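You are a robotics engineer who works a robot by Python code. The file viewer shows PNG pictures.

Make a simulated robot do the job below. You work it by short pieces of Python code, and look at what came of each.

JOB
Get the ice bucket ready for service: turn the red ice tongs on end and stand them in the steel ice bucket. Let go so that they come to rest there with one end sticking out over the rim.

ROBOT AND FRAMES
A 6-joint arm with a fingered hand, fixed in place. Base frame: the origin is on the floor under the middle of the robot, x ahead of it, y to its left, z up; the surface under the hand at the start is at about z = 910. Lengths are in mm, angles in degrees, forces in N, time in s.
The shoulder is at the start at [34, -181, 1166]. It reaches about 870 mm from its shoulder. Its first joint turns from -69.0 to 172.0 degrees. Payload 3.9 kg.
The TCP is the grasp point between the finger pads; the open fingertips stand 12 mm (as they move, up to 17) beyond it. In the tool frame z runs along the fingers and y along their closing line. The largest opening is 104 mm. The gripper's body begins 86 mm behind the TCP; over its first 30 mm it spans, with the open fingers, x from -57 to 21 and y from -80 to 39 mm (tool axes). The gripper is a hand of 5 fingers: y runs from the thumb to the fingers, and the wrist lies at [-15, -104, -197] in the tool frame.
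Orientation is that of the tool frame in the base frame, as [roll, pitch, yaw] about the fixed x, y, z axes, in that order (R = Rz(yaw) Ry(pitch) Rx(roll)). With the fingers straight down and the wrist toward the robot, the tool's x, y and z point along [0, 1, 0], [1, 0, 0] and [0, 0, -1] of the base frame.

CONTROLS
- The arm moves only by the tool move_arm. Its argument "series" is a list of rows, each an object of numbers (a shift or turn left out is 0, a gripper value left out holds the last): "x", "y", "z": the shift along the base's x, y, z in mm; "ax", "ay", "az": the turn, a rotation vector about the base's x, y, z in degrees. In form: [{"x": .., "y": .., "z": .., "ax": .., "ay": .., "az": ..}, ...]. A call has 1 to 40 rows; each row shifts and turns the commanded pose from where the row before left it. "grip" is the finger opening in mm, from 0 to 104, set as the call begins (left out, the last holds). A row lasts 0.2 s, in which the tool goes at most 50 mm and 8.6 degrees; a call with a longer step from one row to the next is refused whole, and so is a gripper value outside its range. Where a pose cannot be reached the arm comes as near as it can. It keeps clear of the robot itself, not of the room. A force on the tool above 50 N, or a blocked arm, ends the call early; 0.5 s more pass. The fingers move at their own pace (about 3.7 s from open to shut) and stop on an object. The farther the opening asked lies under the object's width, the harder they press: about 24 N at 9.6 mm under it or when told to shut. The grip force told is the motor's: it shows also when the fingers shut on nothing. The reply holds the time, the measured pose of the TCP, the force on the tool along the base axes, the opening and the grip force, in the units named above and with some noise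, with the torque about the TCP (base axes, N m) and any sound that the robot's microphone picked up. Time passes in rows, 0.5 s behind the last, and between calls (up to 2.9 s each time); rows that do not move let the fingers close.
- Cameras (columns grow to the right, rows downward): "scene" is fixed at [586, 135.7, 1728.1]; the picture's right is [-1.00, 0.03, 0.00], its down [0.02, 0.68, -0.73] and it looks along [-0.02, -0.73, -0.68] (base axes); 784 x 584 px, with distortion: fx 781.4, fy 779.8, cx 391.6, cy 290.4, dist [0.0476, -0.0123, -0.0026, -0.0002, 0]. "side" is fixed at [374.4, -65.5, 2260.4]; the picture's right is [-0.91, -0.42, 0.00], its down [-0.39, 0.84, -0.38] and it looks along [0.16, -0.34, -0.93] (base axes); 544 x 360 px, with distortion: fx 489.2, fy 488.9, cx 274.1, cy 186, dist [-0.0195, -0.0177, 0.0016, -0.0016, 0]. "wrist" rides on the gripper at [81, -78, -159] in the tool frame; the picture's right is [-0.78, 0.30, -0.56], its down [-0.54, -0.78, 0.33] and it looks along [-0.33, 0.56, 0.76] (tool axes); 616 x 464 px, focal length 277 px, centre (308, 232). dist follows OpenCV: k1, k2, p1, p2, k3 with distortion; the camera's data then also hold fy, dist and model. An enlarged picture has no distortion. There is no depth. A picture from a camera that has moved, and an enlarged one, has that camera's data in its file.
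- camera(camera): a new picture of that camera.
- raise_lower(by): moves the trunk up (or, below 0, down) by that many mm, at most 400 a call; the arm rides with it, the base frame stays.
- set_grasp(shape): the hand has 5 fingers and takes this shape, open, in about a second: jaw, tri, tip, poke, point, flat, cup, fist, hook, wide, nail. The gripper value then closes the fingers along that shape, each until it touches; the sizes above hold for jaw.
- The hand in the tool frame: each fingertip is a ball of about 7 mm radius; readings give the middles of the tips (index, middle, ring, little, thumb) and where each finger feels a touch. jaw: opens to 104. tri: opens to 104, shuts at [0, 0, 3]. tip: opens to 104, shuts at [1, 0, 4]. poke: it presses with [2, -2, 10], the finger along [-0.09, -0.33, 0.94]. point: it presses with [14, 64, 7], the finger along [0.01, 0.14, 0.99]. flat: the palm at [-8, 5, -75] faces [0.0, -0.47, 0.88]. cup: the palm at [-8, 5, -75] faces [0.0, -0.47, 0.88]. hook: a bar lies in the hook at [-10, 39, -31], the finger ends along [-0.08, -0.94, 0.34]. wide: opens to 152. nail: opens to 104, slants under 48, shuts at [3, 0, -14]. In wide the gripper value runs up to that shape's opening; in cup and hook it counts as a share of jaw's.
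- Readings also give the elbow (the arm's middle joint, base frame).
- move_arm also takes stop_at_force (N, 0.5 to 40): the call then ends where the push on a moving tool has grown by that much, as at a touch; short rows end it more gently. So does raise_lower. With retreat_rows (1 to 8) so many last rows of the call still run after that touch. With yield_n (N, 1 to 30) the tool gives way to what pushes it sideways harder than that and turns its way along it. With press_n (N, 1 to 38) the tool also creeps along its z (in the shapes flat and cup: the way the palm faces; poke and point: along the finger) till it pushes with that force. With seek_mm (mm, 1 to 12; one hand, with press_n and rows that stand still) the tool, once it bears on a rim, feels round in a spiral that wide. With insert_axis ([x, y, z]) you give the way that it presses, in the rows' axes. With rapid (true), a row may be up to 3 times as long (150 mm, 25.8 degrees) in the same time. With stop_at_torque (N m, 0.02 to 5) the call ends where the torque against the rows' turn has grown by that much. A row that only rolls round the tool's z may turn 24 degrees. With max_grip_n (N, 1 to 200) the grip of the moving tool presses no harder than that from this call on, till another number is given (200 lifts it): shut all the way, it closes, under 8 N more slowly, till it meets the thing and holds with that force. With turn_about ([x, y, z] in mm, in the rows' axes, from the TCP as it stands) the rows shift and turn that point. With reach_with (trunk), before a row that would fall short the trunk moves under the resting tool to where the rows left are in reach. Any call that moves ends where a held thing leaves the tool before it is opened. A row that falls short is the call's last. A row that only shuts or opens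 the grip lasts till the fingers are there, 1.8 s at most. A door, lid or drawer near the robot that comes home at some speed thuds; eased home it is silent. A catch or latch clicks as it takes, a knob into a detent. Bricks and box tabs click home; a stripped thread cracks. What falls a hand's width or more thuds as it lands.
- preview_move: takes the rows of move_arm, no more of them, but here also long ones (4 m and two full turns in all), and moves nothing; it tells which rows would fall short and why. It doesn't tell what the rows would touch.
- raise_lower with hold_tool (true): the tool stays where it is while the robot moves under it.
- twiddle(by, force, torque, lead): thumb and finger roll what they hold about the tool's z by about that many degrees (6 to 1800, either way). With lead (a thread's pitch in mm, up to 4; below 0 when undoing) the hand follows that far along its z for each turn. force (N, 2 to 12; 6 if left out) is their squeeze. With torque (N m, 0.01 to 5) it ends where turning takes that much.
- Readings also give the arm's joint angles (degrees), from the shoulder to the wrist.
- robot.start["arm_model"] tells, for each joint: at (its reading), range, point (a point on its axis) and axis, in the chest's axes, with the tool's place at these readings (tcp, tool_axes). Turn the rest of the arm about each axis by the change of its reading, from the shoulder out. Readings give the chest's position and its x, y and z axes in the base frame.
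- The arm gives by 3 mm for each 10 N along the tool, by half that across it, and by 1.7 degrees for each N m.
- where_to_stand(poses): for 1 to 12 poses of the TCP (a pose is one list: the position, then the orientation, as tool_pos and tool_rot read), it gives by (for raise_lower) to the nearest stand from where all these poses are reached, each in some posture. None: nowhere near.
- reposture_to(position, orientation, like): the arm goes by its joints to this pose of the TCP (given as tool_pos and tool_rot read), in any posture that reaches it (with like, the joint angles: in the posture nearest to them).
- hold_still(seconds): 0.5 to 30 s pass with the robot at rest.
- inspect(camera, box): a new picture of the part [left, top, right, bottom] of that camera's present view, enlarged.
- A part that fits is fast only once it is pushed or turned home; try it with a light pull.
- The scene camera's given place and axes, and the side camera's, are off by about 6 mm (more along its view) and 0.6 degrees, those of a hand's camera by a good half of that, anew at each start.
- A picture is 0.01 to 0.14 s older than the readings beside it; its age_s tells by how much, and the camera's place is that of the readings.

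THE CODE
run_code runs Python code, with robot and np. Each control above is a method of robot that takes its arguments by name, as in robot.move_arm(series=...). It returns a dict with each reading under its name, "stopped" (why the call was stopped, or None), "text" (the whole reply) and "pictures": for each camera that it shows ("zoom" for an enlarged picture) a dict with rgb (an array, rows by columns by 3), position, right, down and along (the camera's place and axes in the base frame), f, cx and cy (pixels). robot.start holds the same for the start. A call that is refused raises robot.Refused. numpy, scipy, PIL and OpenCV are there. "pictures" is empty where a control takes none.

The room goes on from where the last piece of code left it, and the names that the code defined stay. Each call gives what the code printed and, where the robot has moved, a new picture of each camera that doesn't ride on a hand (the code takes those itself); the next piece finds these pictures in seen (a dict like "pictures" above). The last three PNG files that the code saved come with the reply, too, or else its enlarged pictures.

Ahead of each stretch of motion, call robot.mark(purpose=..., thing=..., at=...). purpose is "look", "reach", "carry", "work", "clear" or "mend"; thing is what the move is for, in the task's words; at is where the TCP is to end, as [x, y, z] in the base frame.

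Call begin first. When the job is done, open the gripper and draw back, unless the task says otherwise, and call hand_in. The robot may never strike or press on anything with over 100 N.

Request:
begin()

```text
The code runs in /workdir/runs/start0.
t: 0.0
tool_pos: [355.1, -497.4, 1290.7]
tool_rot: [180.0, -0.1, 90.0]
force: [0.0, -0.2, -0.2]
ft_torque: [-0.04, -0.01, 0.03]
width: 103.6
gripper_force: 0.0
shape: jaw
fingertips: [[6.1, 58.4, 3.5], [-11.2, 59.1, 4.4], [-28.5, 59.4, 0.5], [-42.9, 57.2, -18.7], [-0.4, -59.1, 1.7]]
joint angles: [32.1, 126.0, 0.0, 96.7, 124.7, -76.0, 5.5]
elbow: [-28.8, -448.2, 1352.4]
trunk travel left (down, up): [-273.0, 184.0]
chest position: [-6.4, -4.5, 1168.9]
chest axes: [[0.9959, 0.0008, -0.0899], [-0.0004, 1.0, 0.004], [0.0899, -0.0039, 0.9959]]
at 0 s; pictures: scene, side
```

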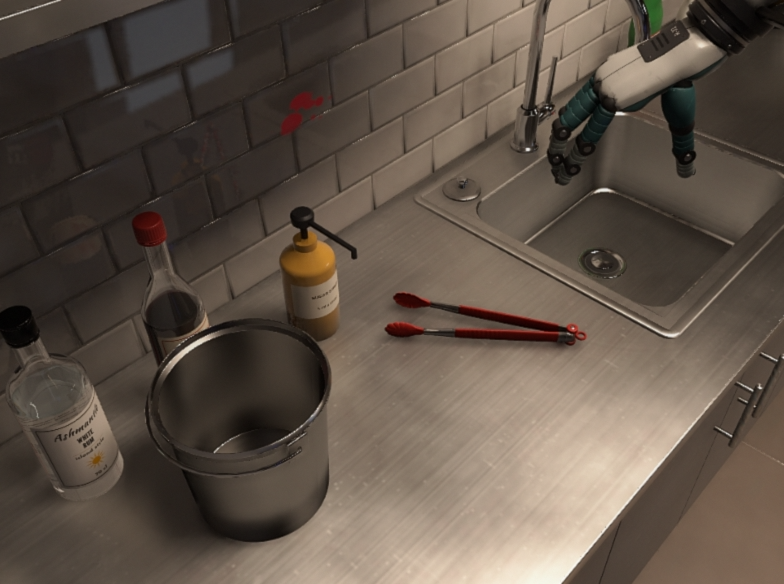

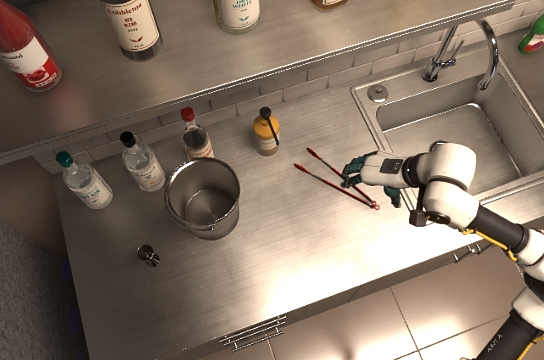

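```python
import numpy as np, json
from PIL import Image
print(robot.start.keys())
print(robot.start['arm_model'])
for k,v in robot.start['pictures'].items():
    print(k,{a:b for a,b in v.items() if a!='rgb'})
z1=robot.inspect(camera='scene',box=[370,240,610,400])['pictures']
z2=robot.inspect(camera='side',box=[280,130,400,220])['pictures']
w=robot.camera(camera='wrist')['pictures']
for z in (z1,z2,w):
  for k,v in z.items():
    print(k,v['rgb'].shape,{a:b for a,b in v.items() if a!='rgb'})
Image.fromarray(z1['zoom']['rgb']).save('a.png');Image.fromarray(z2['zoom']['rgb']).save('b.png');Image.fromarray(w['wrist']['rgb']).save('c.png')
```

```text
dict_keys(['stopped', 'text', 't', 'tool_pos', 'tool_rot', 'force', 'ft_torque', 'width', 'gripper_force', 'shape', 'fingertips', 'joint angles', 'elbow', 'trunk travel left (down, up)', 'chest position', 'chest axes', 'pictures', 'arm_model'])
{'at': [32.08, 126.0, 0.0, 96.72, 124.7, -76.04, 5.52], 'range': [[-66.0, 170.0], [-23.0, 147.0], [0.0, 0.0], [2.0, 144.0], [-164.0, 164.0], [-115.0, 115.0], [-172.0, 172.0]], 'point': [[39.7, -107.0, 1.5], [39.7, -176.7, 1.8], [8.7, -256.8, 51.5], [-38.4, -443.7, 183.5], [40.4, -458.3, 245.7], [225.7, -499.9, 346.7], [262.7, -500.2, 306.0]], 'axis': [[-0.0004, -1.0, 0.004], [-0.8472, -0.0018, -0.5312], [0.0, 0.0, 0.0], [-0.4296, 0.5906, 0.6831], [0.878, 0.0962, 0.469], [0.0708, -0.9949, 0.0715], [0.6712, -0.0055, -0.7412]], 'slides': [False, False, False, False, False, False, False], 'tcp': [347.5, -486.2, 159.6], 'tool_axes': [[0.0005, 1.0, -0.007], [0.9959, 0.0002, 0.09], [0.09, -0.007, -0.9959]]}
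scene {'position': array([ 586. ,  135.7, 1728.1]), 'right': array([-0.9997,  0.0257,  0.    ]), 'down': array([ 0.0175,  0.6811, -0.732 ]), 'along': array([-0.0188, -0.7317, -0.6813]), 'f': 781.4, 'cx': 391.6, 'cy': 290.4, 'fy': 779.8, 'dist': array([ 0.0476, -0.0123, -0.0026, -0.0002,  0.    ]), 'model': 'radial', 'age_s': 0.04}
wrist {'position': array([ 275.5, -415.4, 1448.7]), 'right': array([ 0.2964, -0.777 ,  0.5554]), 'down': array([-0.7767, -0.5345, -0.3331]), 'along': array([ 0.5558, -0.3327, -0.7619]), 'f': 276.9, 'cx': 308.0, 'cy': 232.0, 'age_s': 0.04}
side {'position': array([ 374.4,  -65.5, 2260.4]), 'right': array([-0.9054, -0.4246,  0.    ]), 'down': array([-0.393 ,  0.838 , -0.3785]), 'along': array([ 0.1607, -0.3426, -0.9256]), 'f': 489.2, 'cx': 274.1, 'cy': 186.0, 'fy': 488.9, 'dist': array([-0.0195, -0.0177,  0.0016, -0.0016,  0.    ]), 'model': 'radial', 'age_s': 0.036}
zoom (585, 784, 3) {'position': array([ 586. ,  135.7, 1728.1]), 'right': array([-0.9997,  0.0257,  0.    ]), 'down': array([ 0.0175,  0.6811, -0.732 ]), 'along': array([-0.0188, -0.7317, -0.6813]), 'f': 2560.0, 'cx': 70.8, 'cy': 195.0, 'age_s': 0.04}
zoom (358, 544, 3) {'position': array([ 374.4,  -65.5, 2260.4]), 'right': array([-0.9054, -0.4246,  0.    ]), 'down': array([-0.393 ,  0.838 , -0.3785]), 'along': array([ 0.1607, -0.3426, -0.9256]), 'f': 1942.9, 'cx': 9.4, 'cy': 223.2, 'age_s': 0.036}
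wrist (464, 616, 3) {'position': array([ 275.5, -415.4, 1448.7]), 'right': array([ 0.2964, -0.777 ,  0.5554]), 'down': array([-0.7767, -0.5345, -0.3331]), 'along': array([ 0.5558, -0.3327, -0.7619]), 'f': 276.9, 'cx': 308.0, 'cy': 232.0, 'age_s': 0.04}
at 0 s; pictures: a.png, b.png, c.png
```

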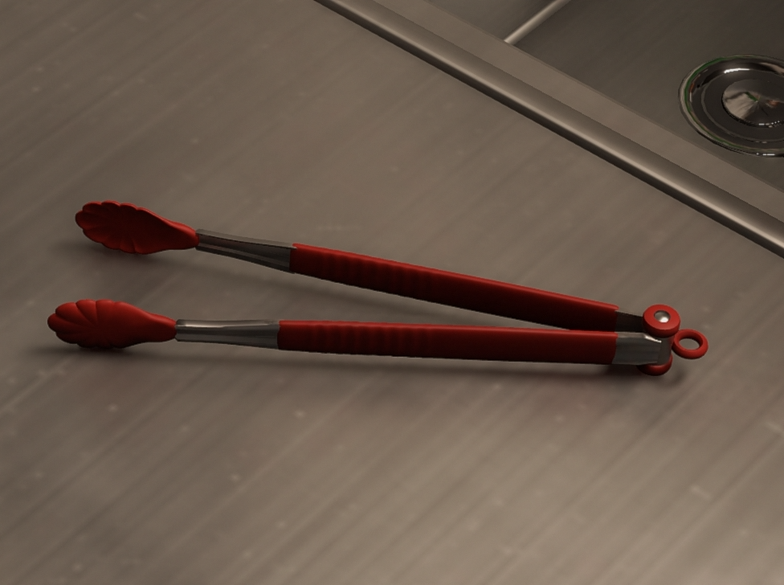

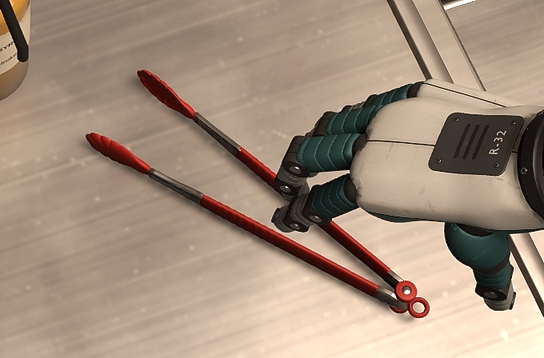

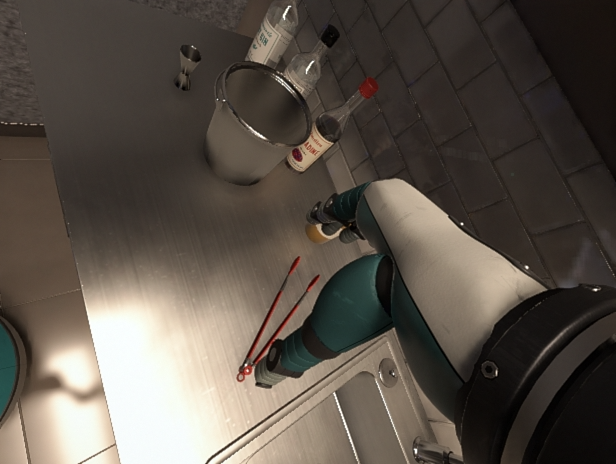

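```python
import cv2
from scipy.spatial.transform import Rotation as Rot
np.set_printoptions(precision=1,suppress=True)
def ray(c,u,v):
    if 'dist' in c and c.get('dist') is not None:
        K=np.array([[c['f'],0,c['cx']],[0,c.get('fy',c['f']),c['cy']],[0,0,1]])
        x,y=cv2.undistortPoints(np.array([[[u,v]]],float),K,np.array(c['dist'],float))[0,0]
    else:
        x,y=(u-c['cx'])/c['f'],(v-c['cy'])/c['f']
    d=np.array(c['along'])+x*np.array(c['right'])+y*np.array(c['down'])
    return np.array(c['position'],float),d/np.linalg.norm(d)
def proj(c,P):
    P=np.atleast_2d(P)-c['position']
    Q=np.stack([P@c['right'],P@c['down'],P@c['along']],1)
    K=np.array([[c['f'],0,c['cx']],[0,c.get('fy',c['f']),c['cy']],[0,0,1]])
    d=np.array(c['dist'],float) if c.get('dist') is not None else np.zeros(5)
    return cv2.projectPoints(Q,np.zeros(3),np.zeros(3),K,d)[0][:,0]
def tri(*obs):
    A=np.zeros((3,3));b=np.zeros(3);rs=[ray(*o) for o in obs]
    for p,d in rs:
        M=np.eye(3)-np.outer(d,d);A+=M;b+=M@p
    X=np.linalg.solve(A,b)
    return X,np.array([np.linalg.norm(np.cross(X-p,d)) for p,d in rs])
def onz(c,u,v,z):
    p,d=ray(c,u,v);return p+d*(z-p[2])/d[2]
A=z1['zoom'];B=z2['zoom'];W=w['wrist']
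print('hinge top',tri((A,662,317),(B,406,291)),tri((A,662,317),(B,406,291),(W,246,370)))
print('ring',tri((A,689,343),(B,419,307)),tri((A,689,343),(B,419,307),(W,240.5,378)))
print('tip near',tri((A,48,322),(B,86,136)),tri((A,48,322),(B,86,136),(W,298.5,256)))
print('tip far',tri((A,76,217),(B,138,72)),tri((A,76,217),(B,138,72),(W,318,275)))
print('neck near',tri((A,177,330),(B,151,173)))
print('neck far',tri((A,197,239),(B,194,116)))
print('sleeve near',tri((A,279,335),(B,202,200)))
print('sleeve far',tri((A,293,258),(B,240,152)))
z3=robot.inspect(camera='scene',box=[110,290,390,560])['pictures']['zoom']
z4=robot.inspect(camera='side',box=[140,140,290,250])['pictures']['zoom']
z5=robot.inspect(camera='wrist',box=[170,40,370,200])['pictures']['zoom']
for n,z in zip('abc',(z3,z4,z5)): Image.fromarray(z['rgb']).save(n+'.png')
```

```text
hinge top (array([ 318. , -622.7,  947.5]), array([4.1, 4.1])) (array([ 320.8, -616.3,  955.7]), array([4.9, 4.9, 3.1]))
ring (array([ 304.4, -621.3,  932.7]), array([4.2, 4.2])) (array([ 307.3, -617.1,  939.3]), array([5.7, 3.7, 3.3]))
tip near (array([ 579.8, -646.6,  926.4]), array([4.2, 4.2])) (array([ 579.6, -641.5,  932.7]), array([4.4, 4.7, 1.7]))
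tip far (array([ 565.8, -712.3,  927. ]), array([4.2, 4.2])) (array([ 565.7, -707. ,  932.2]), array([4.1, 5.2, 2.5]))
neck near (array([ 523.4, -638.9,  927.7]), array([3.8, 3.8]))
neck far (array([ 512. , -695.3,  928.5]), array([4.6, 4.6]))
sleeve near (array([ 479.8, -634.1,  928.7]), array([4.3, 4.3]))
sleeve far (array([ 469.3, -682.9,  927.4]), array([4.3, 4.3]))
at 0 s; pictures: a.png, b.png, c.png
```

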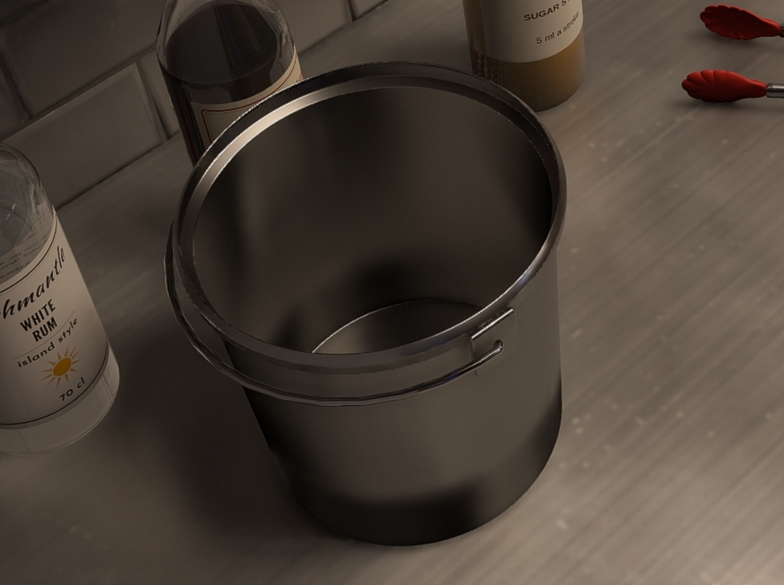

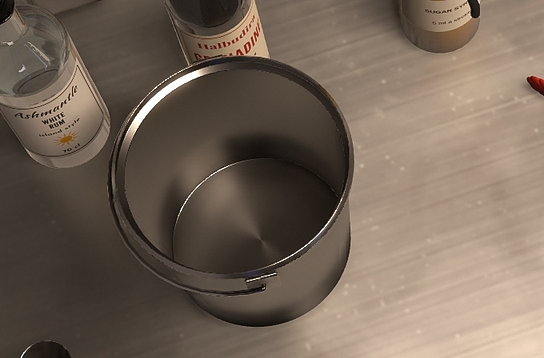

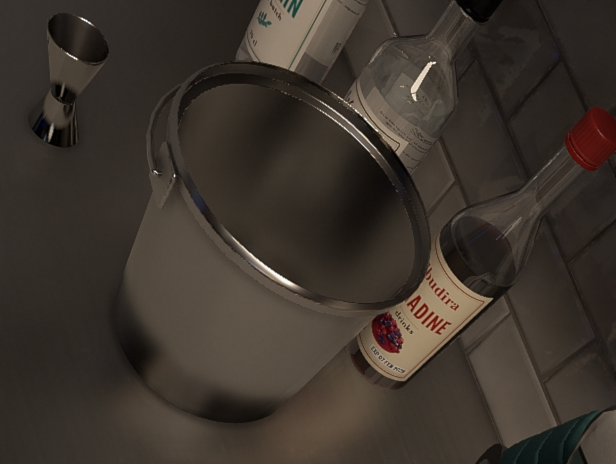

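```python
from scipy.optimize import least_squares
rim3=[(173,240),(181,195),(215,138),(270,97),(330,69),(400,61),(470,73),(530,110),(560,160),(566,205),(550,258),(515,298),(440,352),(345,371),(260,355),(195,305)]
rim4=[(114,165),(130,118),(175,76),(235,56),(290,65),(335,102),(354,155),(342,210),(305,256),(235,281),(170,268),(128,222)]
rim5=[(171,125),(183,84),(235,61),(300,75),(365,115),(410,170),(431,235),(415,293),(360,311),(290,297),(220,245),(183,185)]
def fitc(sets,x0,zfix=None):
    def f(x):
        r=[]
        for c,ps in sets:
            for p in ps:
                P=onz(c,*p,x[2] if zfix is None else zfix);r.append(np.hypot(*(P[:2]-x[:2]))-x[3])
        return r
    s=least_squares(f,x0);return s.x,np.std(s.fun)
print(fitc([(z3,rim3),(z4,rim4),(z5,rim5)],[700,-400,1100,90]))
print(fitc([(z3,rim3),(z4,rim4)],[700,-400,1100,90]))
print(fitc([(z3,rim3),(z5,rim5)],[700,-400,1100,90]))
print(fitc([(z4,rim4),(z5,rim5)],[700,-400,1100,90]))
for zz in (1090,1100,1110):
  for s in [(z3,rim3),(z4,rim4),(z5,rim5)]: print(zz,fitc([s],[700,-400,zz,90],zz))
b3=[(300,505),(340,535),(400,546),(470,533),(530,490),(560,430)]
b4=[(200,305),(225,322),(260,327),(300,315),(335,285),(350,245)]
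b5=[(112,320),(130,365),(175,405),(225,422),(265,417)]
print(fitc([(z3,b3),(z4,b4),(z5,b5)],[700,-400,910,70]))
for s in [(z3,b3),(z4,b4),(z5,b5)]: print(fitc([s],[700,-400,910,70],910))
print('floor',fitc([(z4,[(173,245),(180,210),(205,179),(255,158),(300,165),(335,192)])],[700,-400,914,70],914),onz(z4,263,242,914))
S=robot.start['pictures']['scene'];D=robot.start['pictures']['side']
print('pump top',tri((S,302,213),(D,265,111)))
print('pump spout',tri((S,354,257),(D,278,144)))
print('gren top',tri((S,148,220),(D,187,111),(W,372,82)))
print('rum top',tri((S,15,315),(D,127,136),(W,332,30)))
print('tap', tri((S,524,148),(D,431,78)))
print('lid', tri((S,462,182),(D,378,91),(W,392,373)))
# hand check
R0=Rot.from_euler('xyz',robot.start['tool_rot'],degrees=True).as_matrix()
tips=np.array(robot.start['fingertips'])@R0.T+robot.start['tool_pos']
print(tips);print(proj(S,tips));print(proj(B,tips));print(proj(W,tips))
Image.fromarray(D['rgb']).resize((1632,1080),Image.LANCZOS).save('a.png')
```

```text
(array([ 733. , -407.1, 1093.3,   95.4]), np.float64(2.2733717143091288))
(array([ 733.6, -409. , 1090.2,   95.9]), np.float64(2.2775137168882558))
(array([ 731.2, -406. , 1094.3,   95.3]), np.float64(1.9499954378414963))
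(array([ 735.5, -408.1, 1092.1,   95.4]), np.float64(1.75276426876442))
1090 (array([ 731.5, -408.7, 1090. ,   96.3]), np.float64(1.3412638812203064))
1090 (array([ 736.6, -409.8, 2448.2,   95.2]), np.float64(0.9308450165943581))
1090 (array([ 737.8, -407.1, 2445.5,   96.2]), np.float64(1.9979025149611522))
1100 (array([ 729.2, -400.2, 1101.2,   94.8]), np.float64(1.3202442266893386))
1100 (array([ 733.6, -406.8, 1100. ,   94.4]), np.float64(0.9228917953272096))
1100 (array([ 724.9, -407.3, 1100. ,   93.5]), np.float64(1.9422040901363307))
1110 (array([ 726.9, -391.7, 1067.6,   93.3]), np.float64(1.2992245762003567))
1110 (array([ 730.5, -403.9, 1110. ,   93.6]), np.float64(0.914938574063313))
1110 (array([ 712.1, -407.6, 1107.4,   90.8]), np.float64(1.8865056643536369))
(array([ 731.9, -405.1,  908.2,   77.2]), np.float64(2.920653478344621))
(array([ 727.8, -404.9,  910. ,   80. ]), np.float64(0.2857684083727143))
(array([ 736.6, -408.7, 2128.3,   79.6]), np.float64(0.6959820679187454))
(array([ 735.9, -405.7,  909.9,   80.2]), np.float64(0.21397144274823585))
floor (array([ 736.2, -408.8,  990.6,   78.7]), np.float64(0.32195232954763964)) [ 733.2 -407.2  914. ]
pump top (array([ 684.9, -677.2, 1112.9]), array([4.1, 4.1]))
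pump spout (array([ 616.5, -611.2, 1092.4]), array([2.8, 2.8]))
gren top (array([ 833.2, -539.1, 1209.5]), array([3.1, 6.2, 5.5]))
rum top (array([ 946.9, -427.2, 1177.5]), array([2.9, 6.8, 7. ]))
tap (array([  302.9, -1132. ,   912. ]), array([1., 1.]))
lid (array([ 440.4, -982.5,  941.2]), array([5.2, 6.2, 6.1]))
[[ 413.5 -491.3 1287.2]
 [ 414.2 -508.6 1286.3]
 [ 414.5 -525.9 1290.2]
 [ 412.3 -540.3 1309.3]
 [ 296.  -497.8 1289. ]]
[[552.4 180.1]
 [548.5 170.8]
 [545.8 157.7]
 [548.2 133.3]
 [672.  172.3]]
[[277.7 216.1]
 [288.2 189.7]
 [300.5 160.4]
 [319.2 125.4]
 [487.4 291.2]]
[[320.5 216.2]
 [335.8 227.4]
 [354.  236.6]
 [382.5 240.6]
 [275.9 372.3]]
at 0 s; pictures: a.png
```

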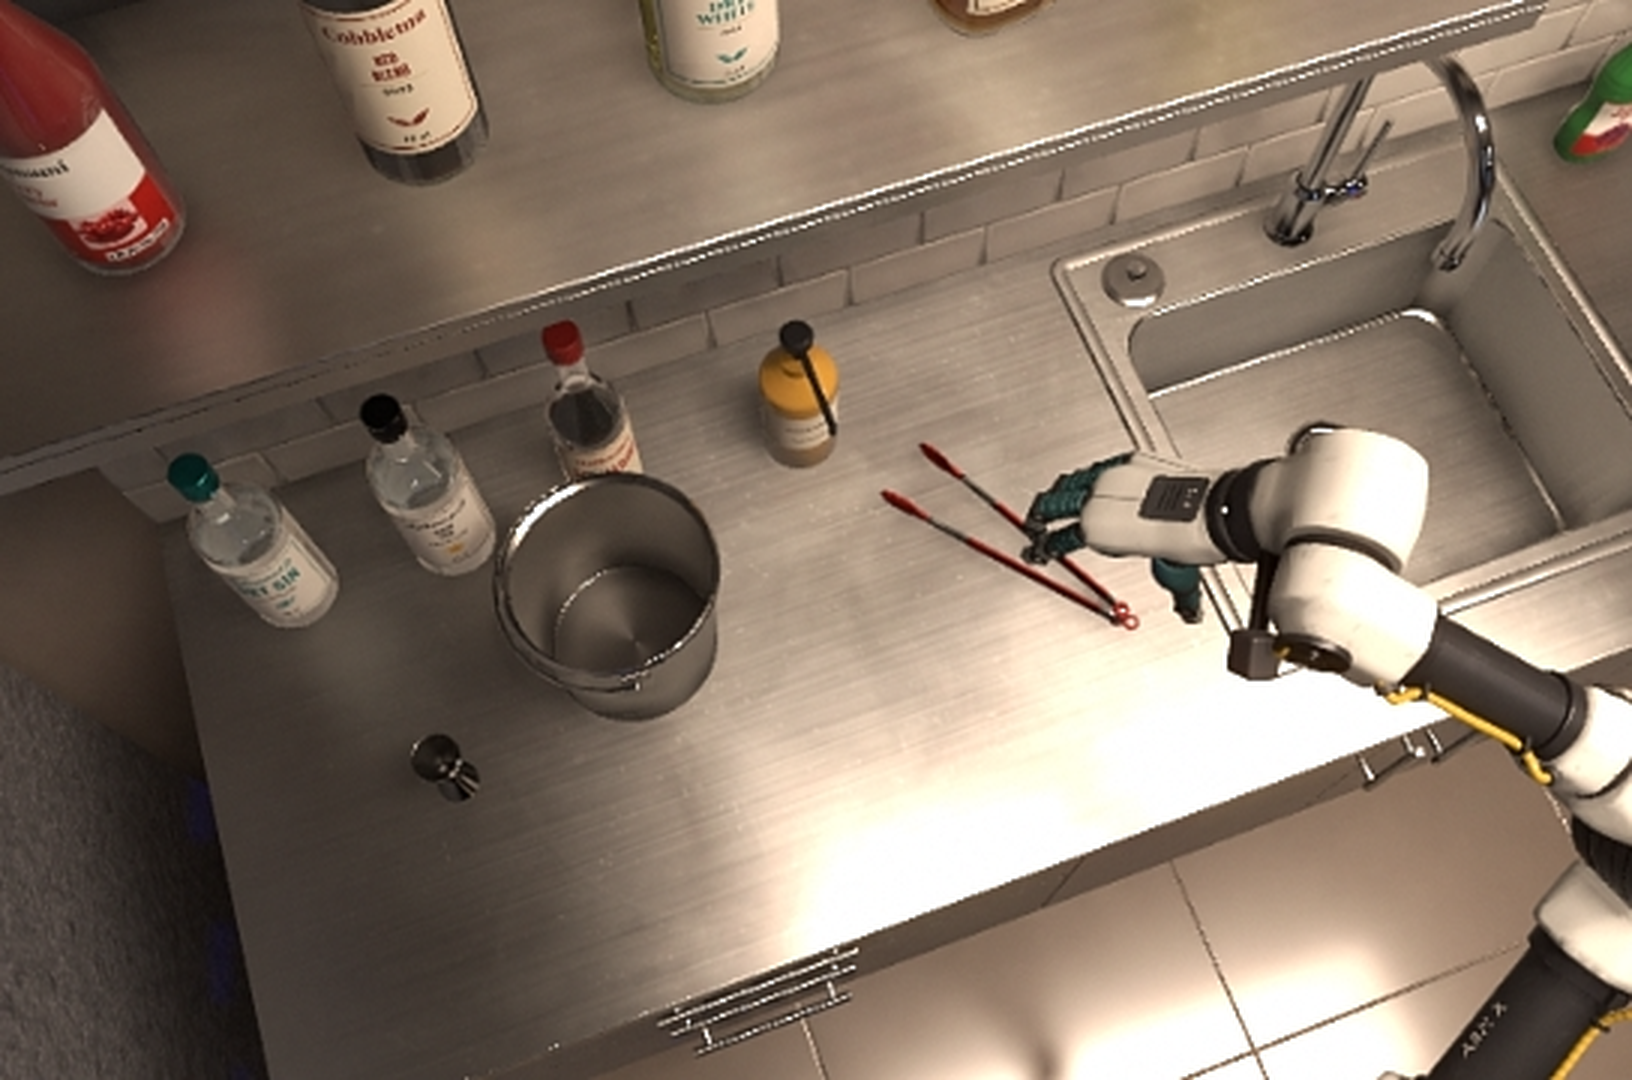

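```python
def plane(c,p,q):
    o,d1=ray(c,*p);_,d2=ray(c,*q);n=np.cross(d1,d2);n/=np.linalg.norm(n);return n,n@o
# wall foot
print('wall',onz(S,240,295,910),onz(S,400,196,910),onz(D,250,114,910),onz(D,345,82,910))
print('front',onz(S,565,580,910),onz(S,780,325,910),onz(D,230,326,910),onz(D,440,252,910))
n,k=plane(S,(0,56),(165,0))
for p in [(20,160),(150,120),(300,74),(480,19)]:
    o,d=ray(D,*p);print('shelf',o+d*(k-n@o)/(n@d))
am=robot.start['arm_model']
q0=np.array(am['at']);PT=np.array(am['point']);AX=np.array(am['axis']);RG=np.array(am['range'])
CP=np.array(robot.start['chest position']);CA=np.array(robot.start['chest axes']).T
def fk(q,CP=CP,CA=CA):
    R=np.eye(3);t=np.zeros(3);pts=[]
    for i in range(7):
        pts.append(R@PT[i]+t)
        if np.linalg.norm(AX[i])==0: continue
        Ri=Rot.from_rotvec(AX[i]/np.linalg.norm(AX[i])*np.radians(q[i]-q0[i])).as_matrix()
        t=t+R@(PT[i]-Ri@PT[i]);R=R@Ri
    return CA@(R@np.array(am['tcp'])+t)+CP, CA@R@np.array(am['tool_axes']).T, np.array(pts)@CA.T+CP
p,R,pts=fk(q0);print(p,R,pts)
idx=[0,1,3,4,5,6]
def ik(P,Rt,qs,**kw):
    def f(x):
        q=np.zeros(7);q[idx]=x;p,R,_=fk(q,**kw)
        return np.r_[p-P,200*Rot.from_matrix(R@Rt.T).as_rotvec()]
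    s=least_squares(f,np.clip(np.array(qs)[idx],RG[idx,0]+.1,RG[idx,1]-.1),bounds=(RG[idx,0],RG[idx,1]))
    q=np.zeros(7);q[idx]=s.x;return q,np.linalg.norm(s.fun)
def toolR(head,phi,theta,opt):
    h=np.array([np.cos(np.radians(head)),np.sin(np.radians(head)),0]);dn=np.array([0,0,-1.])
    v=lambda ang:h*np.cos(np.radians(ang))+dn*np.sin(np.radians(ang))
    z=v(phi+90-theta);x=v(phi-theta)*(-1 if opt=='A' else 1)
    return np.stack([x,np.cross(z,x),z],1),v(phi),h
Hn=np.array([319,-621,927.])
for opt in 'AB':
  for th in (0,15,30):
    Rg,a,h=toolR(-12.6,0,th,opt);q,e=ik(Hn+50*a,Rg,q0);print(opt,th,q,round(e,1),fk(q)[2][[3,5]].ravel())
zz=robot.inspect(camera='scene',box=[490,290,610,370])['pictures']['zoom'];Image.fromarray(zz['rgb']).save('a.png')
zt=robot.inspect(camera='scene',box=[370,275,490,355])['pictures']['zoom'];Image.fromarray(zt['rgb']).save('b.png')
zw=robot.inspect(camera='wrist',box=[190,245,370,390])['pictures']['zoom'];Image.fromarray(zw['rgb']).save('c.png')
```

```text
wall [ 794.7 -738.4  910. ] [ 542.3 -987.3  910. ] [ 783.1 -756.7  910. ] [ 554.9 -997.6  910. ]
front [ 385.9 -272.   910. ] [   1.8 -653.5  910. ] [ 543.8 -149.5  910. ] [  96.8 -582.3  910. ]
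shelf [ 918.5 -203.8 1507.5]
shelf [ 756.9 -365.7 1506.6]
shelf [ 557.1 -567.8 1504.8]
shelf [ 289.6 -841.7 1501.4]
[ 354.2 -491.  1294.7] [[-0.  1.  0.]
 [ 1.  0. -0.]
 [-0.  0. -1.]] [[  33.3 -111.5 1166.4]
 [  33.4 -181.2 1166.4]
 [   7.  -261.5 1218.4]
 [ -28.  -448.9 1353.3]
 [  56.1 -463.7 1408.1]
 [ 249.7 -505.6 1491.9]
 [ 282.9 -505.7 1448. ]]
A 0 [  44.    67.     0.    52.6   86.8 -115.   -98.2] 15.2 [ 137.9 -485.7 1084.5  343.2 -723.2 1125.2]
A 15 [  23.8   78.8    0.    59.6  110.9  -97.3 -106.3] 0.0 [  82.4 -505.7 1114.8  309.3 -725.8 1121.4]
A 30 [ -15.    98.3    0.    55.4  156.4  -76.7 -134.6] 14.2 [  78.  -508.6 1200.9  274.6 -731.4 1102.5]
B 0 [ -8.   90.1   0.  102.1  54.2 -94.  117.7] 0.0 [  62.7 -512.1 1160.2  375.8 -526.8 1124.3]
B 15 [ -2.5  79.9   0.  103.8  39.7 -96.9 122.1] 29.4 [  55.4 -507.  1104.9  369.7 -510.2 1110.8]
B 30 [ -8.2  77.8   0.  107.6  27.4 -92.8 137.3] 55.7 [  46.3 -504.6 1091.4  358.6 -480.8 1079.9]
at 0 s; pictures: a.png, b.png, c.png
```

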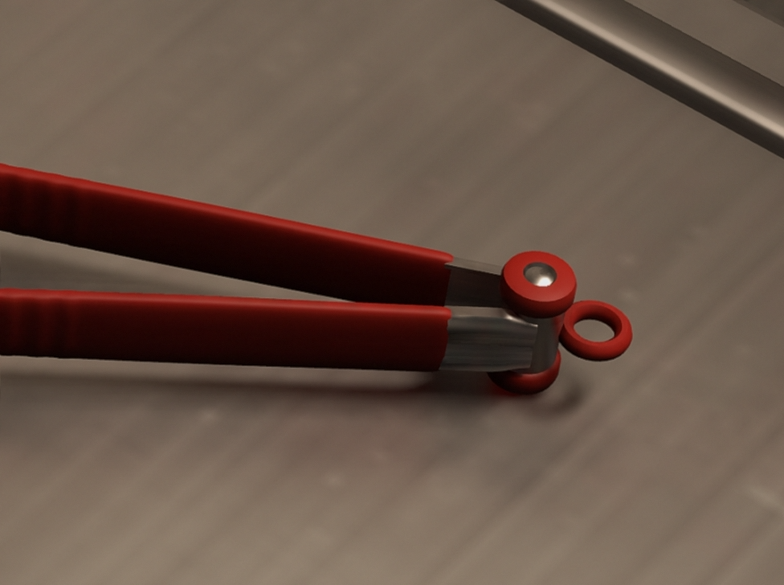

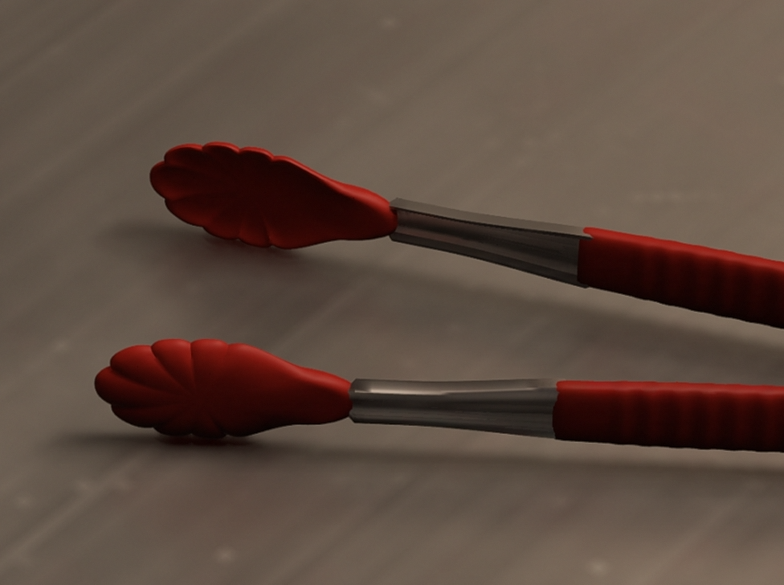

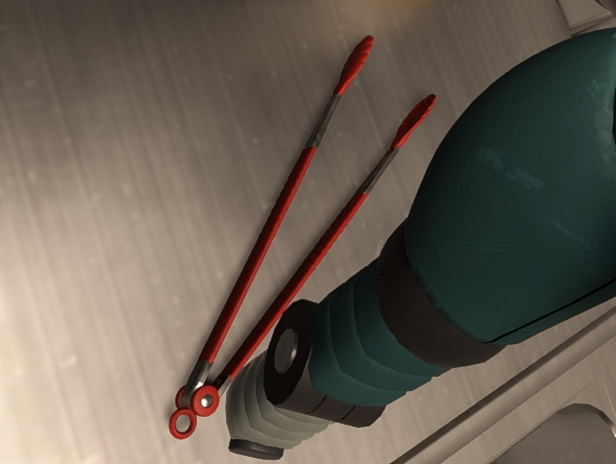

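```python
BC=np.array([733,-407,0.]);L=261
rng=np.random.default_rng(0)
def iks(P,R,n=14,**kw):
    out=[]
    for i in range(n):
        qs=q0 if i==0 else rng.uniform(RG[:,0],RG[:,1])
        q,e=ik(P,R,qs,**kw)
        if e<1 and not any(np.abs(q-o).max()<2 for o in out): out.append(q)
    return out
s=45
for opt in 'AB':
  for th in (0,10,20,30):
    Rg,a,h=toolR(-12.6,0,th,opt);print(opt,th,iks(Hn+s*a,Rg))
SH=np.array([33.4,-181.2,1166.4]);WR=np.array([-15,-104,-197.])
for opt in 'AB':
 for th in (10,25):
  for phi in (72,108):
    row=[]
    for head in range(-180,180,30):
        R,a,h=toolR(head,phi,th,opt);sg=-1 if phi<90 else 1
        tip=BC+h*(sg*74+175/np.tan(np.radians(phi)))+[0,0,914]
        P=tip-a*(L-s);row.append(int(np.linalg.norm(P+R@WR-SH)))
    print(opt,th,phi,row)
print(np.linalg.norm(PT[3]-PT[1]),np.linalg.norm(PT[5]-PT[3]))
for e in (2,10,20,30,40,50):
    q=q0.copy();q[3]=e;print(e,np.linalg.norm(fk(q)[2][5]-SH))
```

```text
A 0 []
A 10 [array([  34.1,   73.2,    0. ,   56.2,   99.9, -106.7, -102.9]), array([  45.9,   69.2,    0. ,   25.9, -100.6,  111. ,   49.3]), array([-50.3, 105.2,   0. ,  38.4,  -4.1,  88.3,  36.6])]
A 20 [array([ -10.5,   97.8,    0. ,   59.7,  146.8,  -78.7, -122.7]), array([-24.2,  92.8,   0. ,  46. , -25.8,  82.4,  38.9]), array([ 13.6,  78.1,   0. ,  40.2, -63.6,  94.9,  47.9])]
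A 30 []
B 0 []
B 10 []
B 20 []
B 30 []
A 10 72 [615, 593, 618, 678, 751, 818, 862, 877, 860, 814, 747, 673]
A 10 108 [448, 499, 633, 784, 913, 1000, 1034, 1011, 933, 810, 660, 519]
A 25 72 [645, 615, 625, 669, 732, 794, 841, 863, 856, 822, 766, 702]
A 25 108 [437, 490, 628, 783, 914, 1001, 1035, 1011, 931, 806, 653, 509]
B 10 72 [701, 770, 827, 862, 868, 844, 794, 728, 661, 615, 607, 640]
B 10 108 [536, 685, 834, 951, 1021, 1034, 989, 893, 755, 601, 474, 444]
B 25 72 [735, 792, 835, 855, 848, 816, 765, 706, 655, 628, 637, 677]
B 25 108 [535, 684, 832, 948, 1016, 1029, 984, 888, 751, 597, 472, 444]
332.27022135605233 315.50196512858673
2 638.7691908515375
10 644.2685685023615
20 646.7438650676793
30 644.315547812567
40 637.0024394345456
50 624.8609930949049
at 0 s; pictures: none, as the robot has not moved
```

```python
from scipy.spatial.transform import Slerp
zs=robot.inspect(camera='scene',box=[0,0,200,150])['pictures']['zoom'];Image.fromarray(zs['rgb']).save('a.png')
zd=robot.inspect(camera='side',box=[130,70,280,170])['pictures']['zoom'];Image.fromarray(zd['rgb']).save('b.png')
def rows_of(poses):
    out=[]
    for (p,R),(p2,R2) in zip(poses[:-1],poses[1:]):
        d=p2-p;r=Rot.from_matrix(R2@R.T).as_rotvec(degrees=True)
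        out.append(dict(zip(['x','y','z','ax','ay','az'],map(float,np.r_[d,r]))))
    return out
def lin(a,b,n,ease=False):
    sl=Slerp([0,1],Rot.from_matrix([a[1],b[1]]));ts=np.linspace(0,1,n+1)[1:]
    if ease: ts=np.clip(0.4*ts+0.6*(3*ts**2-2*ts**3),0,1)
    return [(a[0]+(b[0]-a[0])*t,sl(t).as_matrix()) for t in ts]
def pose(r): return (np.array(r['tool_pos'],float),Rot.from_euler('xyz',r['tool_rot'],degrees=True).as_matrix())
def smin(q):
    p,R,_=fk(q);J=[]
    for i in idx:
        q2=q.copy();q2[i]+=.1;p2,R2,_=fk(q2);J.append(np.r_[p2-p,200*Rot.from_matrix(R2@R.T).as_rotvec()]/.1)
    return np.linalg.svd(np.array(J))[1][-1]
th=12;s=40
Rg,a,h=toolR(-12.6,0,th,'A');G=(Hn+s*a+[0,0,2],Rg);PG=(G[0]+[0,0,70],Rg)
def tp(tip,head,phi):
    R,a,h=toolR(head,phi,th,'A');return (np.array(tip,float)-a*(L-s),R)
hd=-135;hh=np.array([np.cos(np.radians(hd)),np.sin(np.radians(hd)),0])
keys=[pose(robot.start),PG,G,(G[0]+[0,0,90],Rg),tp([590,-440,1110],hd+15,88),tp([715,-395,1115],hd,90),tp([730,-400,1020],hd,86),tp(BC-hh*25+[0,0,914],hd,75)]
q=q0;allp=[keys[0]]
for a_,b_ in zip(keys[:-1],keys[1:]):
    for P,R in lin(a_,b_,4):
        q,e=ik(P,R,q);allp.append((P,R));print(P,q,round(e,1),round(smin(q),2),fk(q)[2][[3,5]].ravel())
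    print()
print(robot.preview_move(series=rows_of(allp))['text'])
```

```text
[ 355.8 -530.5 1217.8] [ 52.3  92.8   0.   95.3 103.9 -99.5  -9.9] 6.7 0.0 [  42.2 -511.7 1199.1  261.9 -573.8 1418.2]
[ 356.6 -563.6 1144.8] [ 39.1  94.2   0.   81.8 114.7 -96.3 -41.8] 21.1 0.0 [  44.6 -511.2 1203.4  292.2 -641.  1350.6]
[ 357.3 -596.6 1071.9] [ 23.5  95.5   0.   70.  125.5 -94.1 -75. ] 13.7 0.0 [  51.8 -510.6 1205.9  301.9 -692.1 1269.4]
[ 358.  -629.7  999. ] [  36.9   79.2    0.    60.5  105.9 -109.4  -97.6] 0.0 0.35 [  91.5 -506.2 1129.5  309.5 -725.8 1195.1]

[ 358.  -629.7  981.5] [  32.4   79.9    0.    60.6  108.2 -106.2  -99.4] 0.0 0.34 [  86.6 -507.  1128.6  309.5 -725.8 1177.6]
[ 358.  -629.7  964. ] [  28.7   80.1    0.    60.5  109.6 -103.6 -101.1] 0.0 0.34 [  83.7 -507.1 1126.2  309.5 -725.8 1160.1]
[ 358.  -629.7  946.5] [  26.    79.7    0.    60.2  110.2 -101.5 -102.8] 0.0 0.35 [  82.5 -506.8 1121.8  309.5 -725.8 1142.6]
[ 358.  -629.7  929. ] [  24.2   78.8    0.    59.8  110.1  -99.9 -104.3] 0.0 0.36 [  82.6 -505.8 1115.6  309.5 -725.8 1125.1]

[ 358.  -629.7  951.5] [  26.7   79.9    0.    60.3  110.1 -102.  -102.3] 0.0 0.35 [  82.7 -506.9 1123.3  309.5 -725.8 1147.6]
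[ 358.  -629.7  974. ] [  30.7   80.1    0.    60.6  108.9 -105.  -100.2] 0.0 0.34 [  85.1 -507.1 1127.8  309.5 -725.8 1170.1]
[ 358.  -629.7  996.5] [  36.2   79.4    0.    60.5  106.3 -108.9  -97.9] 0.0 0.35 [  90.7 -506.4 1129.5  309.5 -725.8 1192.6]
[ 358.  -629.7 1019. ] [  43.1   77.8    0.    60.1  102.4 -113.6  -95.6] 0.0 0.37 [ 100.1 -504.6 1129.6  309.5 -725.8 1215.1]

[ 417.  -580.6 1097. ] [  63.5   69.2    0.    55.8  101.  -115.   -56.5] 15.7 0.51 [ 149.2 -490.5 1130.3  337.4 -715.5 1248.9]
[ 475.9 -531.5 1174.9] [  83.5   59.1    0.    45.4   91.1 -112.6  -24.1] 0.0 0.44 [ 206.1 -464.9 1161.2  377.8 -702.6 1280.4]
[ 534.9 -482.4 1252.9] [ 72.9  60.1   0.   66.2  97.7 -89.   19.2] 0.0 0.74 [ 197.4 -468.  1131.6  390.1 -642.1 1312.5]
[ 593.9 -433.3 1330.9] [ 74.2  51.    0.   82.1  74.2 -79.4  65.9] 0.0 1.04 [ 238.5 -438.3 1119.8  405.9 -550.  1363.9]

[ 624.1 -423.7 1332.1] [ 76.1  45.    0.   80.7  64.7 -78.6  67.3] 0.0 1.16 [ 264.2 -415.2 1118.4  428.8 -528.1 1363.4]
[ 654.4 -414.2 1333.4] [ 78.2  39.1   0.   78.3  55.3 -77.1  68.1] 0.0 1.27 [ 287.6 -389.9 1120.1  452.5 -505.8 1362.9]
[ 684.7 -404.6 1334.7] [ 80.4  33.5   0.   74.7  46.3 -74.7  68.5] 0.0 1.34 [ 307.9 -363.7 1125.2  477.1 -483.  1362.5]
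[ 715. -395. 1336.] [ 82.9  28.2   0.   69.8  37.8 -71.1  68.9] 0.0 1.36 [ 324.7 -337.4 1133.8  502.5 -459.8 1362.2]

[ 721.5 -393.5 1312.1] [ 80.1  28.2   0.   70.6  37.9 -69.7  68.4] 0.0 1.37 [ 322.8 -337.4 1119.4  509.3 -458.  1341.7]
[ 728.  -392.  1288.2] [ 77.4  28.1   0.   71.   38.  -68.3  67.7] 0.0 1.38 [ 320.7 -336.7 1106.1  516.2 -456.1 1321.2]
[ 734.4 -390.6 1264.3] [ 75.   27.8   0.   71.1  37.9 -66.7  66.8] 0.0 1.38 [ 318.5 -335.5 1093.9  523.1 -454.2 1300.8]
[ 740.9 -389.1 1240.5] [ 72.8  27.5   0.   70.8  37.8 -65.   65.8] 0.0 1.37 [ 316.4 -333.7 1082.6  530.1 -452.3 1280.3]

[ 753.5 -379.  1212.2] [ 71.9  25.3   0.   68.9  35.2 -64.   63.7] 0.0 1.36 [ 320.1 -322.4 1075.7  544.1 -440.7 1261.3]
[ 766. -369. 1184.] [ 71.3  23.1   0.   66.3  32.6 -62.8  61.6] 0.0 1.35 [ 323.9 -310.7 1070.4  558.5 -428.8 1242.1]
[ 778.6 -358.9 1155.7] [ 71.   20.8   0.   63.   29.9 -61.1  59.5] 0.0 1.31 [ 327.9 -298.6 1067.2  573.2 -416.6 1222.9]
[ 791.1 -348.9 1127.5] [ 71.2  18.6   0.   58.8  27.1 -59.   57.4] 0.0 1.26 [ 332.2 -286.4 1066.4  588.2 -404.2 1203.5]

would fall short: row 1, 2, 3, 4, 5, 6, 7, 8, 9, 10, 11, 12, 13, 14 (row 1: the arm can't take that pose from this posture; short by 16.0 mm and 4.0 degrees; another posture of the arm reaches the last pose; with reach_with the robot looks for a place from which the rows are in reach)
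fingertips at the last pose, as now bent (base frame): [[836.0, -383.0, 1134.0], [832.0, -389.0, 1118.0], [824.0, -397.0, 1105.0], [806.0, -412.0, 1100.0], [751.0, -303.0, 1129.0]]
at 0 s; pictures: scene, side, a.png, b.png
```

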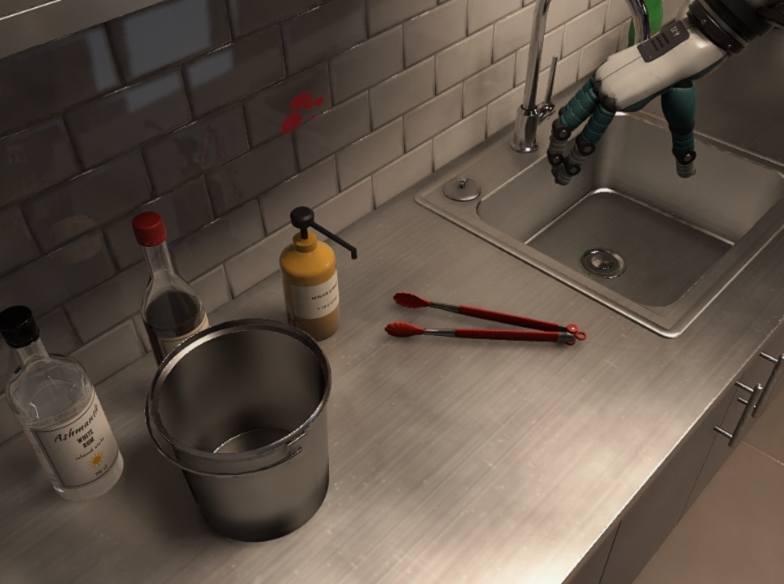

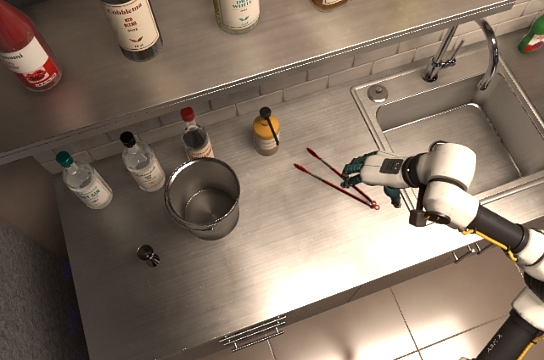

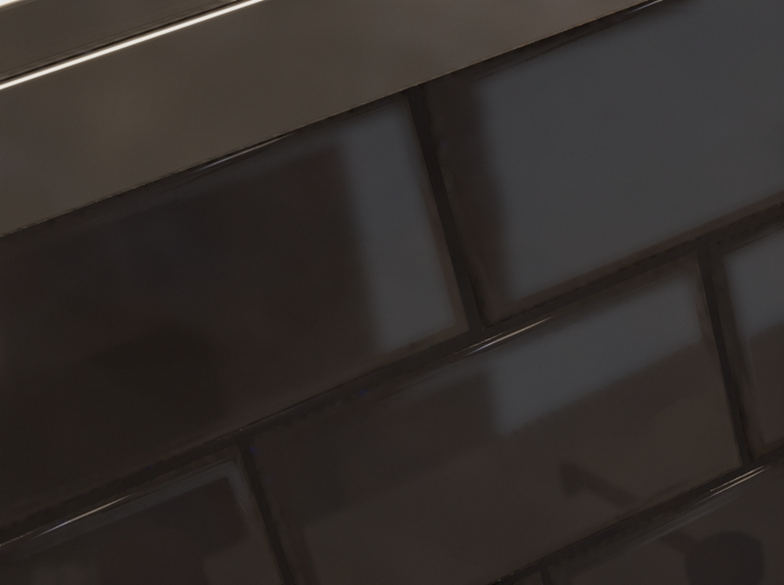

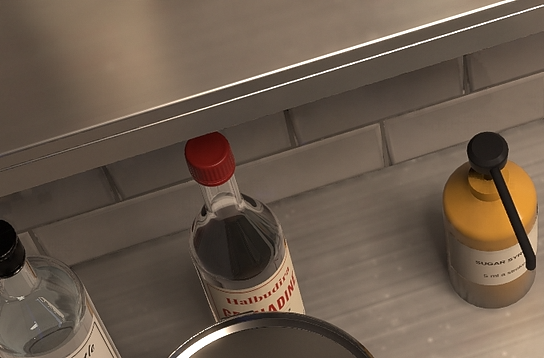

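```python
n,k=plane(zs,(0,237),(650,0))
for p in [(0,197),(270,113),(543,30)]:
    o,d=ray(zd,*p);print('shelf low',o+d*(k-n@o)/(n@d))
n,k=plane(zs,(0,86),(245,0))
for p in [(0,170),(270,86),(540,4)]:
    o,d=ray(zd,*p);print('shelf top',o+d*(k-n@o)/(n@d))
def det(q):
    p,R,_=fk(q);J=[]
    for i in idx:
        q2=q.copy();q2[i]+=.1;p2,R2,_=fk(q2);J.append(np.r_[p2-p,200*Rot.from_matrix(R2@R.T).as_rotvec()]/.1)
    return np.linalg.det(np.array(J))
qpg,_=ik(*PG,[36.9,79.2,0,60.5,105.9,-109.4,-97.6])
ps=[]
for t in np.linspace(0,1,13):
    q=q0+(qpg-q0)*t;p,R,_=fk(q);ps.append((p,R));print(q,p,round(det(q)),round(smin(q),2))
ps[0]=pose(robot.start)
print(robot.preview_move(series=rows_of(ps))['text'])
def p6(P): return list(map(float,np.r_[P[0],Rot.from_matrix(P[1]).as_euler('xyz',degrees=True)]))
print(robot.where_to_stand(poses=[p6(k) for k in keys[1:]])['text'])
print(robot.where_to_stand(poses=[p6(G)])['text'])
print(robot.where_to_stand(poses=[p6(G),p6(PG)])['text'])
print(det(np.array([ 71.2,18.6,0,58.8,27.1,-59,57.4])))
for k in keys: print([(q.round().tolist(),round(det(q))) for q in iks(*k,n=25)])
```

```text
shelf low [ 787.5 -342.4 1503.2]
shelf low [ 689.2 -441.3 1504. ]
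shelf low [ 585.  -543.9 1505.6]
shelf top [ 783.1 -347.  1525.6]
shelf top [ 686.3 -442.8 1528.5]
shelf top [ 585.4 -540.4 1532.2]
[ 32.1 126.    0.   96.7 124.7 -76.    5.5] [ 354.2 -491.  1294.7] 3458 0.89
[ 32.5 122.1   0.   93.7 123.1 -78.8  -3.1] [ 352.  -514.4 1282.7] 3250 0.81
[ 32.9 118.2   0.   90.7 121.6 -81.6 -11.7] [ 350.  -536.8 1267.9] 2966 0.72
[ 33.3 114.3   0.   87.7 120.  -84.4 -20.3] [ 348.5 -558.  1250.3] 2613 0.62
[ 33.7 110.4   0.   84.6 118.4 -87.2 -28.9] [ 347.5 -577.4 1230. ] 2198 0.51
[ 34.1 106.5   0.   81.6 116.9 -89.9 -37.5] [ 347.  -594.7 1207.1] 1733 0.4
[ 34.5 102.6   0.   78.6 115.3 -92.7 -46. ] [ 347.1 -609.5 1182. ] 1230 0.28
[ 34.9  98.7   0.   75.6 113.7 -95.5 -54.6] [ 347.8 -621.5 1154.7] 705 0.16
[ 35.3  94.8   0.   72.6 112.2 -98.3 -63.2] [ 349.  -630.4 1125.7] 174 0.04
[  35.7   90.9    0.    69.6  110.6 -101.   -71.8] [ 350.7 -635.8 1095.2] -347 0.08
[  36.1   87.     0.    66.5  109.  -103.8  -80.4] [ 352.9 -637.6 1063.7] -840 0.18
[  36.5   83.1    0.    63.5  107.5 -106.6  -89. ] [ 355.4 -635.6 1031.4] -1290 0.27
[  36.9   79.2    0.    60.5  105.9 -109.4  -97.6] [ 358.  -629.7  999. ] -1681 0.35
every row is in reach
fingertips at the last pose, as now bent (base frame): [[365.0, -570.0, 997.0], [382.0, -572.0, 1000.0], [397.0, -576.0, 1007.0], [407.0, -580.0, 1029.0], [345.0, -685.0, 999.0]]
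by: 0.0
by: -100.0
by: -100.0
-6553.5823127081085
[([32.0, 125.0, 0.0, 96.0, 124.0, -77.0, 5.0], 3368), ([29.0, 118.0, 0.0, 74.0, -60.0, 84.0, 166.0], -5129)]
[([37.0, 79.0, 0.0, 61.0, 106.0, -109.0, -98.0], -1681), ([-27.0, 102.0, 0.0, 40.0, -22.0, 94.0, 46.0], -2310), ([-23.0, 112.0, 0.0, 50.0, 162.0, -89.0, -122.0], 1754)]
[([24.0, 79.0, 0.0, 60.0, 110.0, -100.0, -104.0], -1870), ([-42.0, 102.0, 0.0, 42.0, -12.0, 86.0, 38.0], -2392), ([37.0, 72.0, 0.0, 31.0, -90.0, 108.0, 51.0], 2189)]
[([43.0, 78.0, 0.0, 60.0, 102.0, -114.0, -96.0], -1722), ([-25.0, 103.0, 0.0, 39.0, -23.0, 96.0, 47.0], -2352), ([-20.0, 113.0, 0.0, 49.0, 161.0, -91.0, -120.0], 1840)]
[([74.0, 51.0, 0.0, 82.0, 74.0, -79.0, 66.0], -4886), ([78.0, 52.0, 0.0, 56.0, -101.0, 77.0, -138.0], 6110), ([-12.0, 135.0, 0.0, 63.0, -152.0, -43.0, 8.0], 4360)]
[([-26.0, 146.0, 0.0, 75.0, 88.0, 18.0, 140.0], -2105), ([83.0, 28.0, 0.0, 70.0, 38.0, -71.0, 69.0], -6846), ([85.0, 37.0, 0.0, 51.0, -128.0, 63.0, -129.0], 6792)]
[([75.0, 37.0, 0.0, 51.0, -125.0, 57.0, -133.0], 6437), ([73.0, 27.0, 0.0, 71.0, 38.0, -65.0, 66.0], -6712)]
[([71.0, 19.0, 0.0, 59.0, 27.0, -59.0, 57.0], -6557), ([73.0, 29.0, 0.0, 42.0, -135.0, 51.0, -140.0], 5686)]
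at 0 s; pictures: scene, side
```

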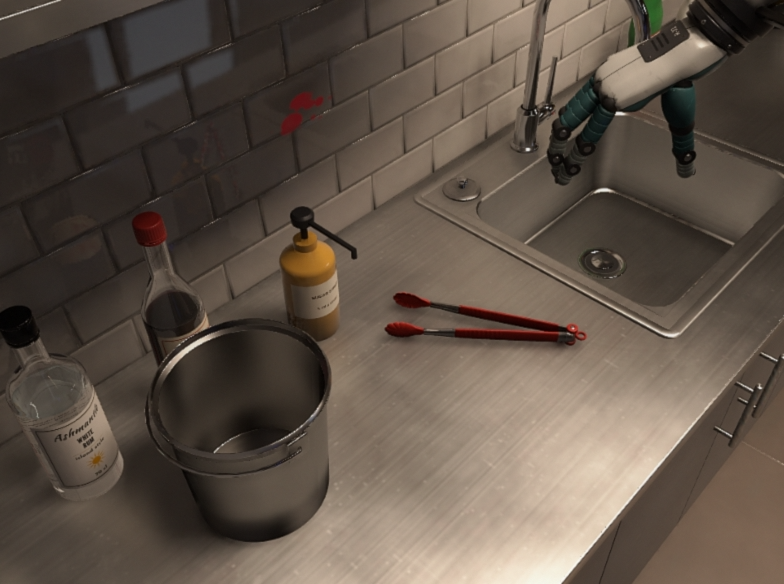

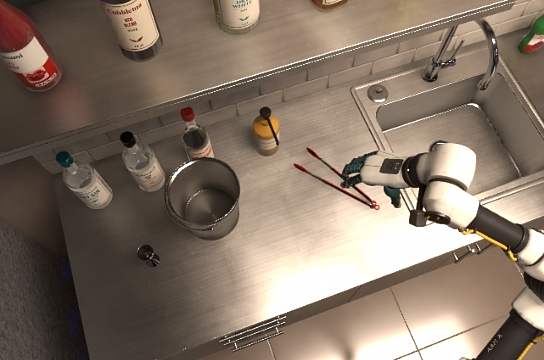

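```python
th=13;s=41
Rg,a,h=toolR(-12.6,0,th,'A');G=(Hn+s*a+[0,0,2],Rg);PG=(G[0]+[0,0,65],Rg)
qpg,e=ik(*PG,qpg);print(qpg,e)
robot.mark(purpose='reach',thing='red ice tongs',at=G[0].tolist())
r=robot.reposture_to(position=p6(PG)[:3],orientation=p6(PG)[3:],like=qpg.tolist());print(r['text'])
W2=robot.camera(camera='wrist')['pictures']['wrist']
S2=robot.inspect(camera='scene',box=[440,200,680,380])['pictures']['zoom']
D2=robot.inspect(camera='side',box=[290,135,440,235])['pictures']['zoom']
def save(*cs):
    for n,c in zip('abc',cs): Image.fromarray(c['rgb'] if isinstance(c,dict) else c).save(n+'.png')
def tipsb(r):
    p,R=pose(r);return np.array(r['fingertips'])@R.T+p
def ov(c,P,sc=1,col=(0,255,0)):
    im=cv2.resize(c['rgb'],None,fx=sc,fy=sc,interpolation=cv2.INTER_CUBIC)
    for u,v in proj(c,P): cv2.circle(im,(int(round(u*sc)),int(round(v*sc))),2,col,-1)
    return im
T=tipsb(r);save(ov(W2,T,2),ov(S2,T),ov(D2,T,2))
```

```text
[  33.    80.9    0.    61.2  109.2 -106.2  -99. ] 6.387527420653598e-13
t: 3.1
tool_pos: [360.7, -632.8, 992.8]
tool_rot: [179.8, 12.8, 167.2]
force: [-0.3, -0.3, 0.5]
ft_torque: [0.03, -0.01, -0.02]
width: 103.6
gripper_force: 0.0
shape: jaw
fingertips: [[6.1, 58.4, 3.5], [-11.2, 59.1, 4.4], [-28.5, 59.4, 0.5], [-42.9, 57.2, -18.7], [-0.4, -59.1, 1.7]]
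joint angles: [32.7, 81.4, 0.0, 61.9, 109.8, -105.8, -98.2]
elbow: [81.1, -509.5, 1136.2]
trunk travel left (down, up): [-273.0, 184.0]
chest position: [-5.4, -5.7, 1168.4]
chest axes: [[0.9959, 0.0004, -0.0909], [0.0, 1.0, 0.0048], [0.0909, -0.0048, 0.9958]]
at 3 s; pictures: scene, side, a.png, b.png, c.png
```

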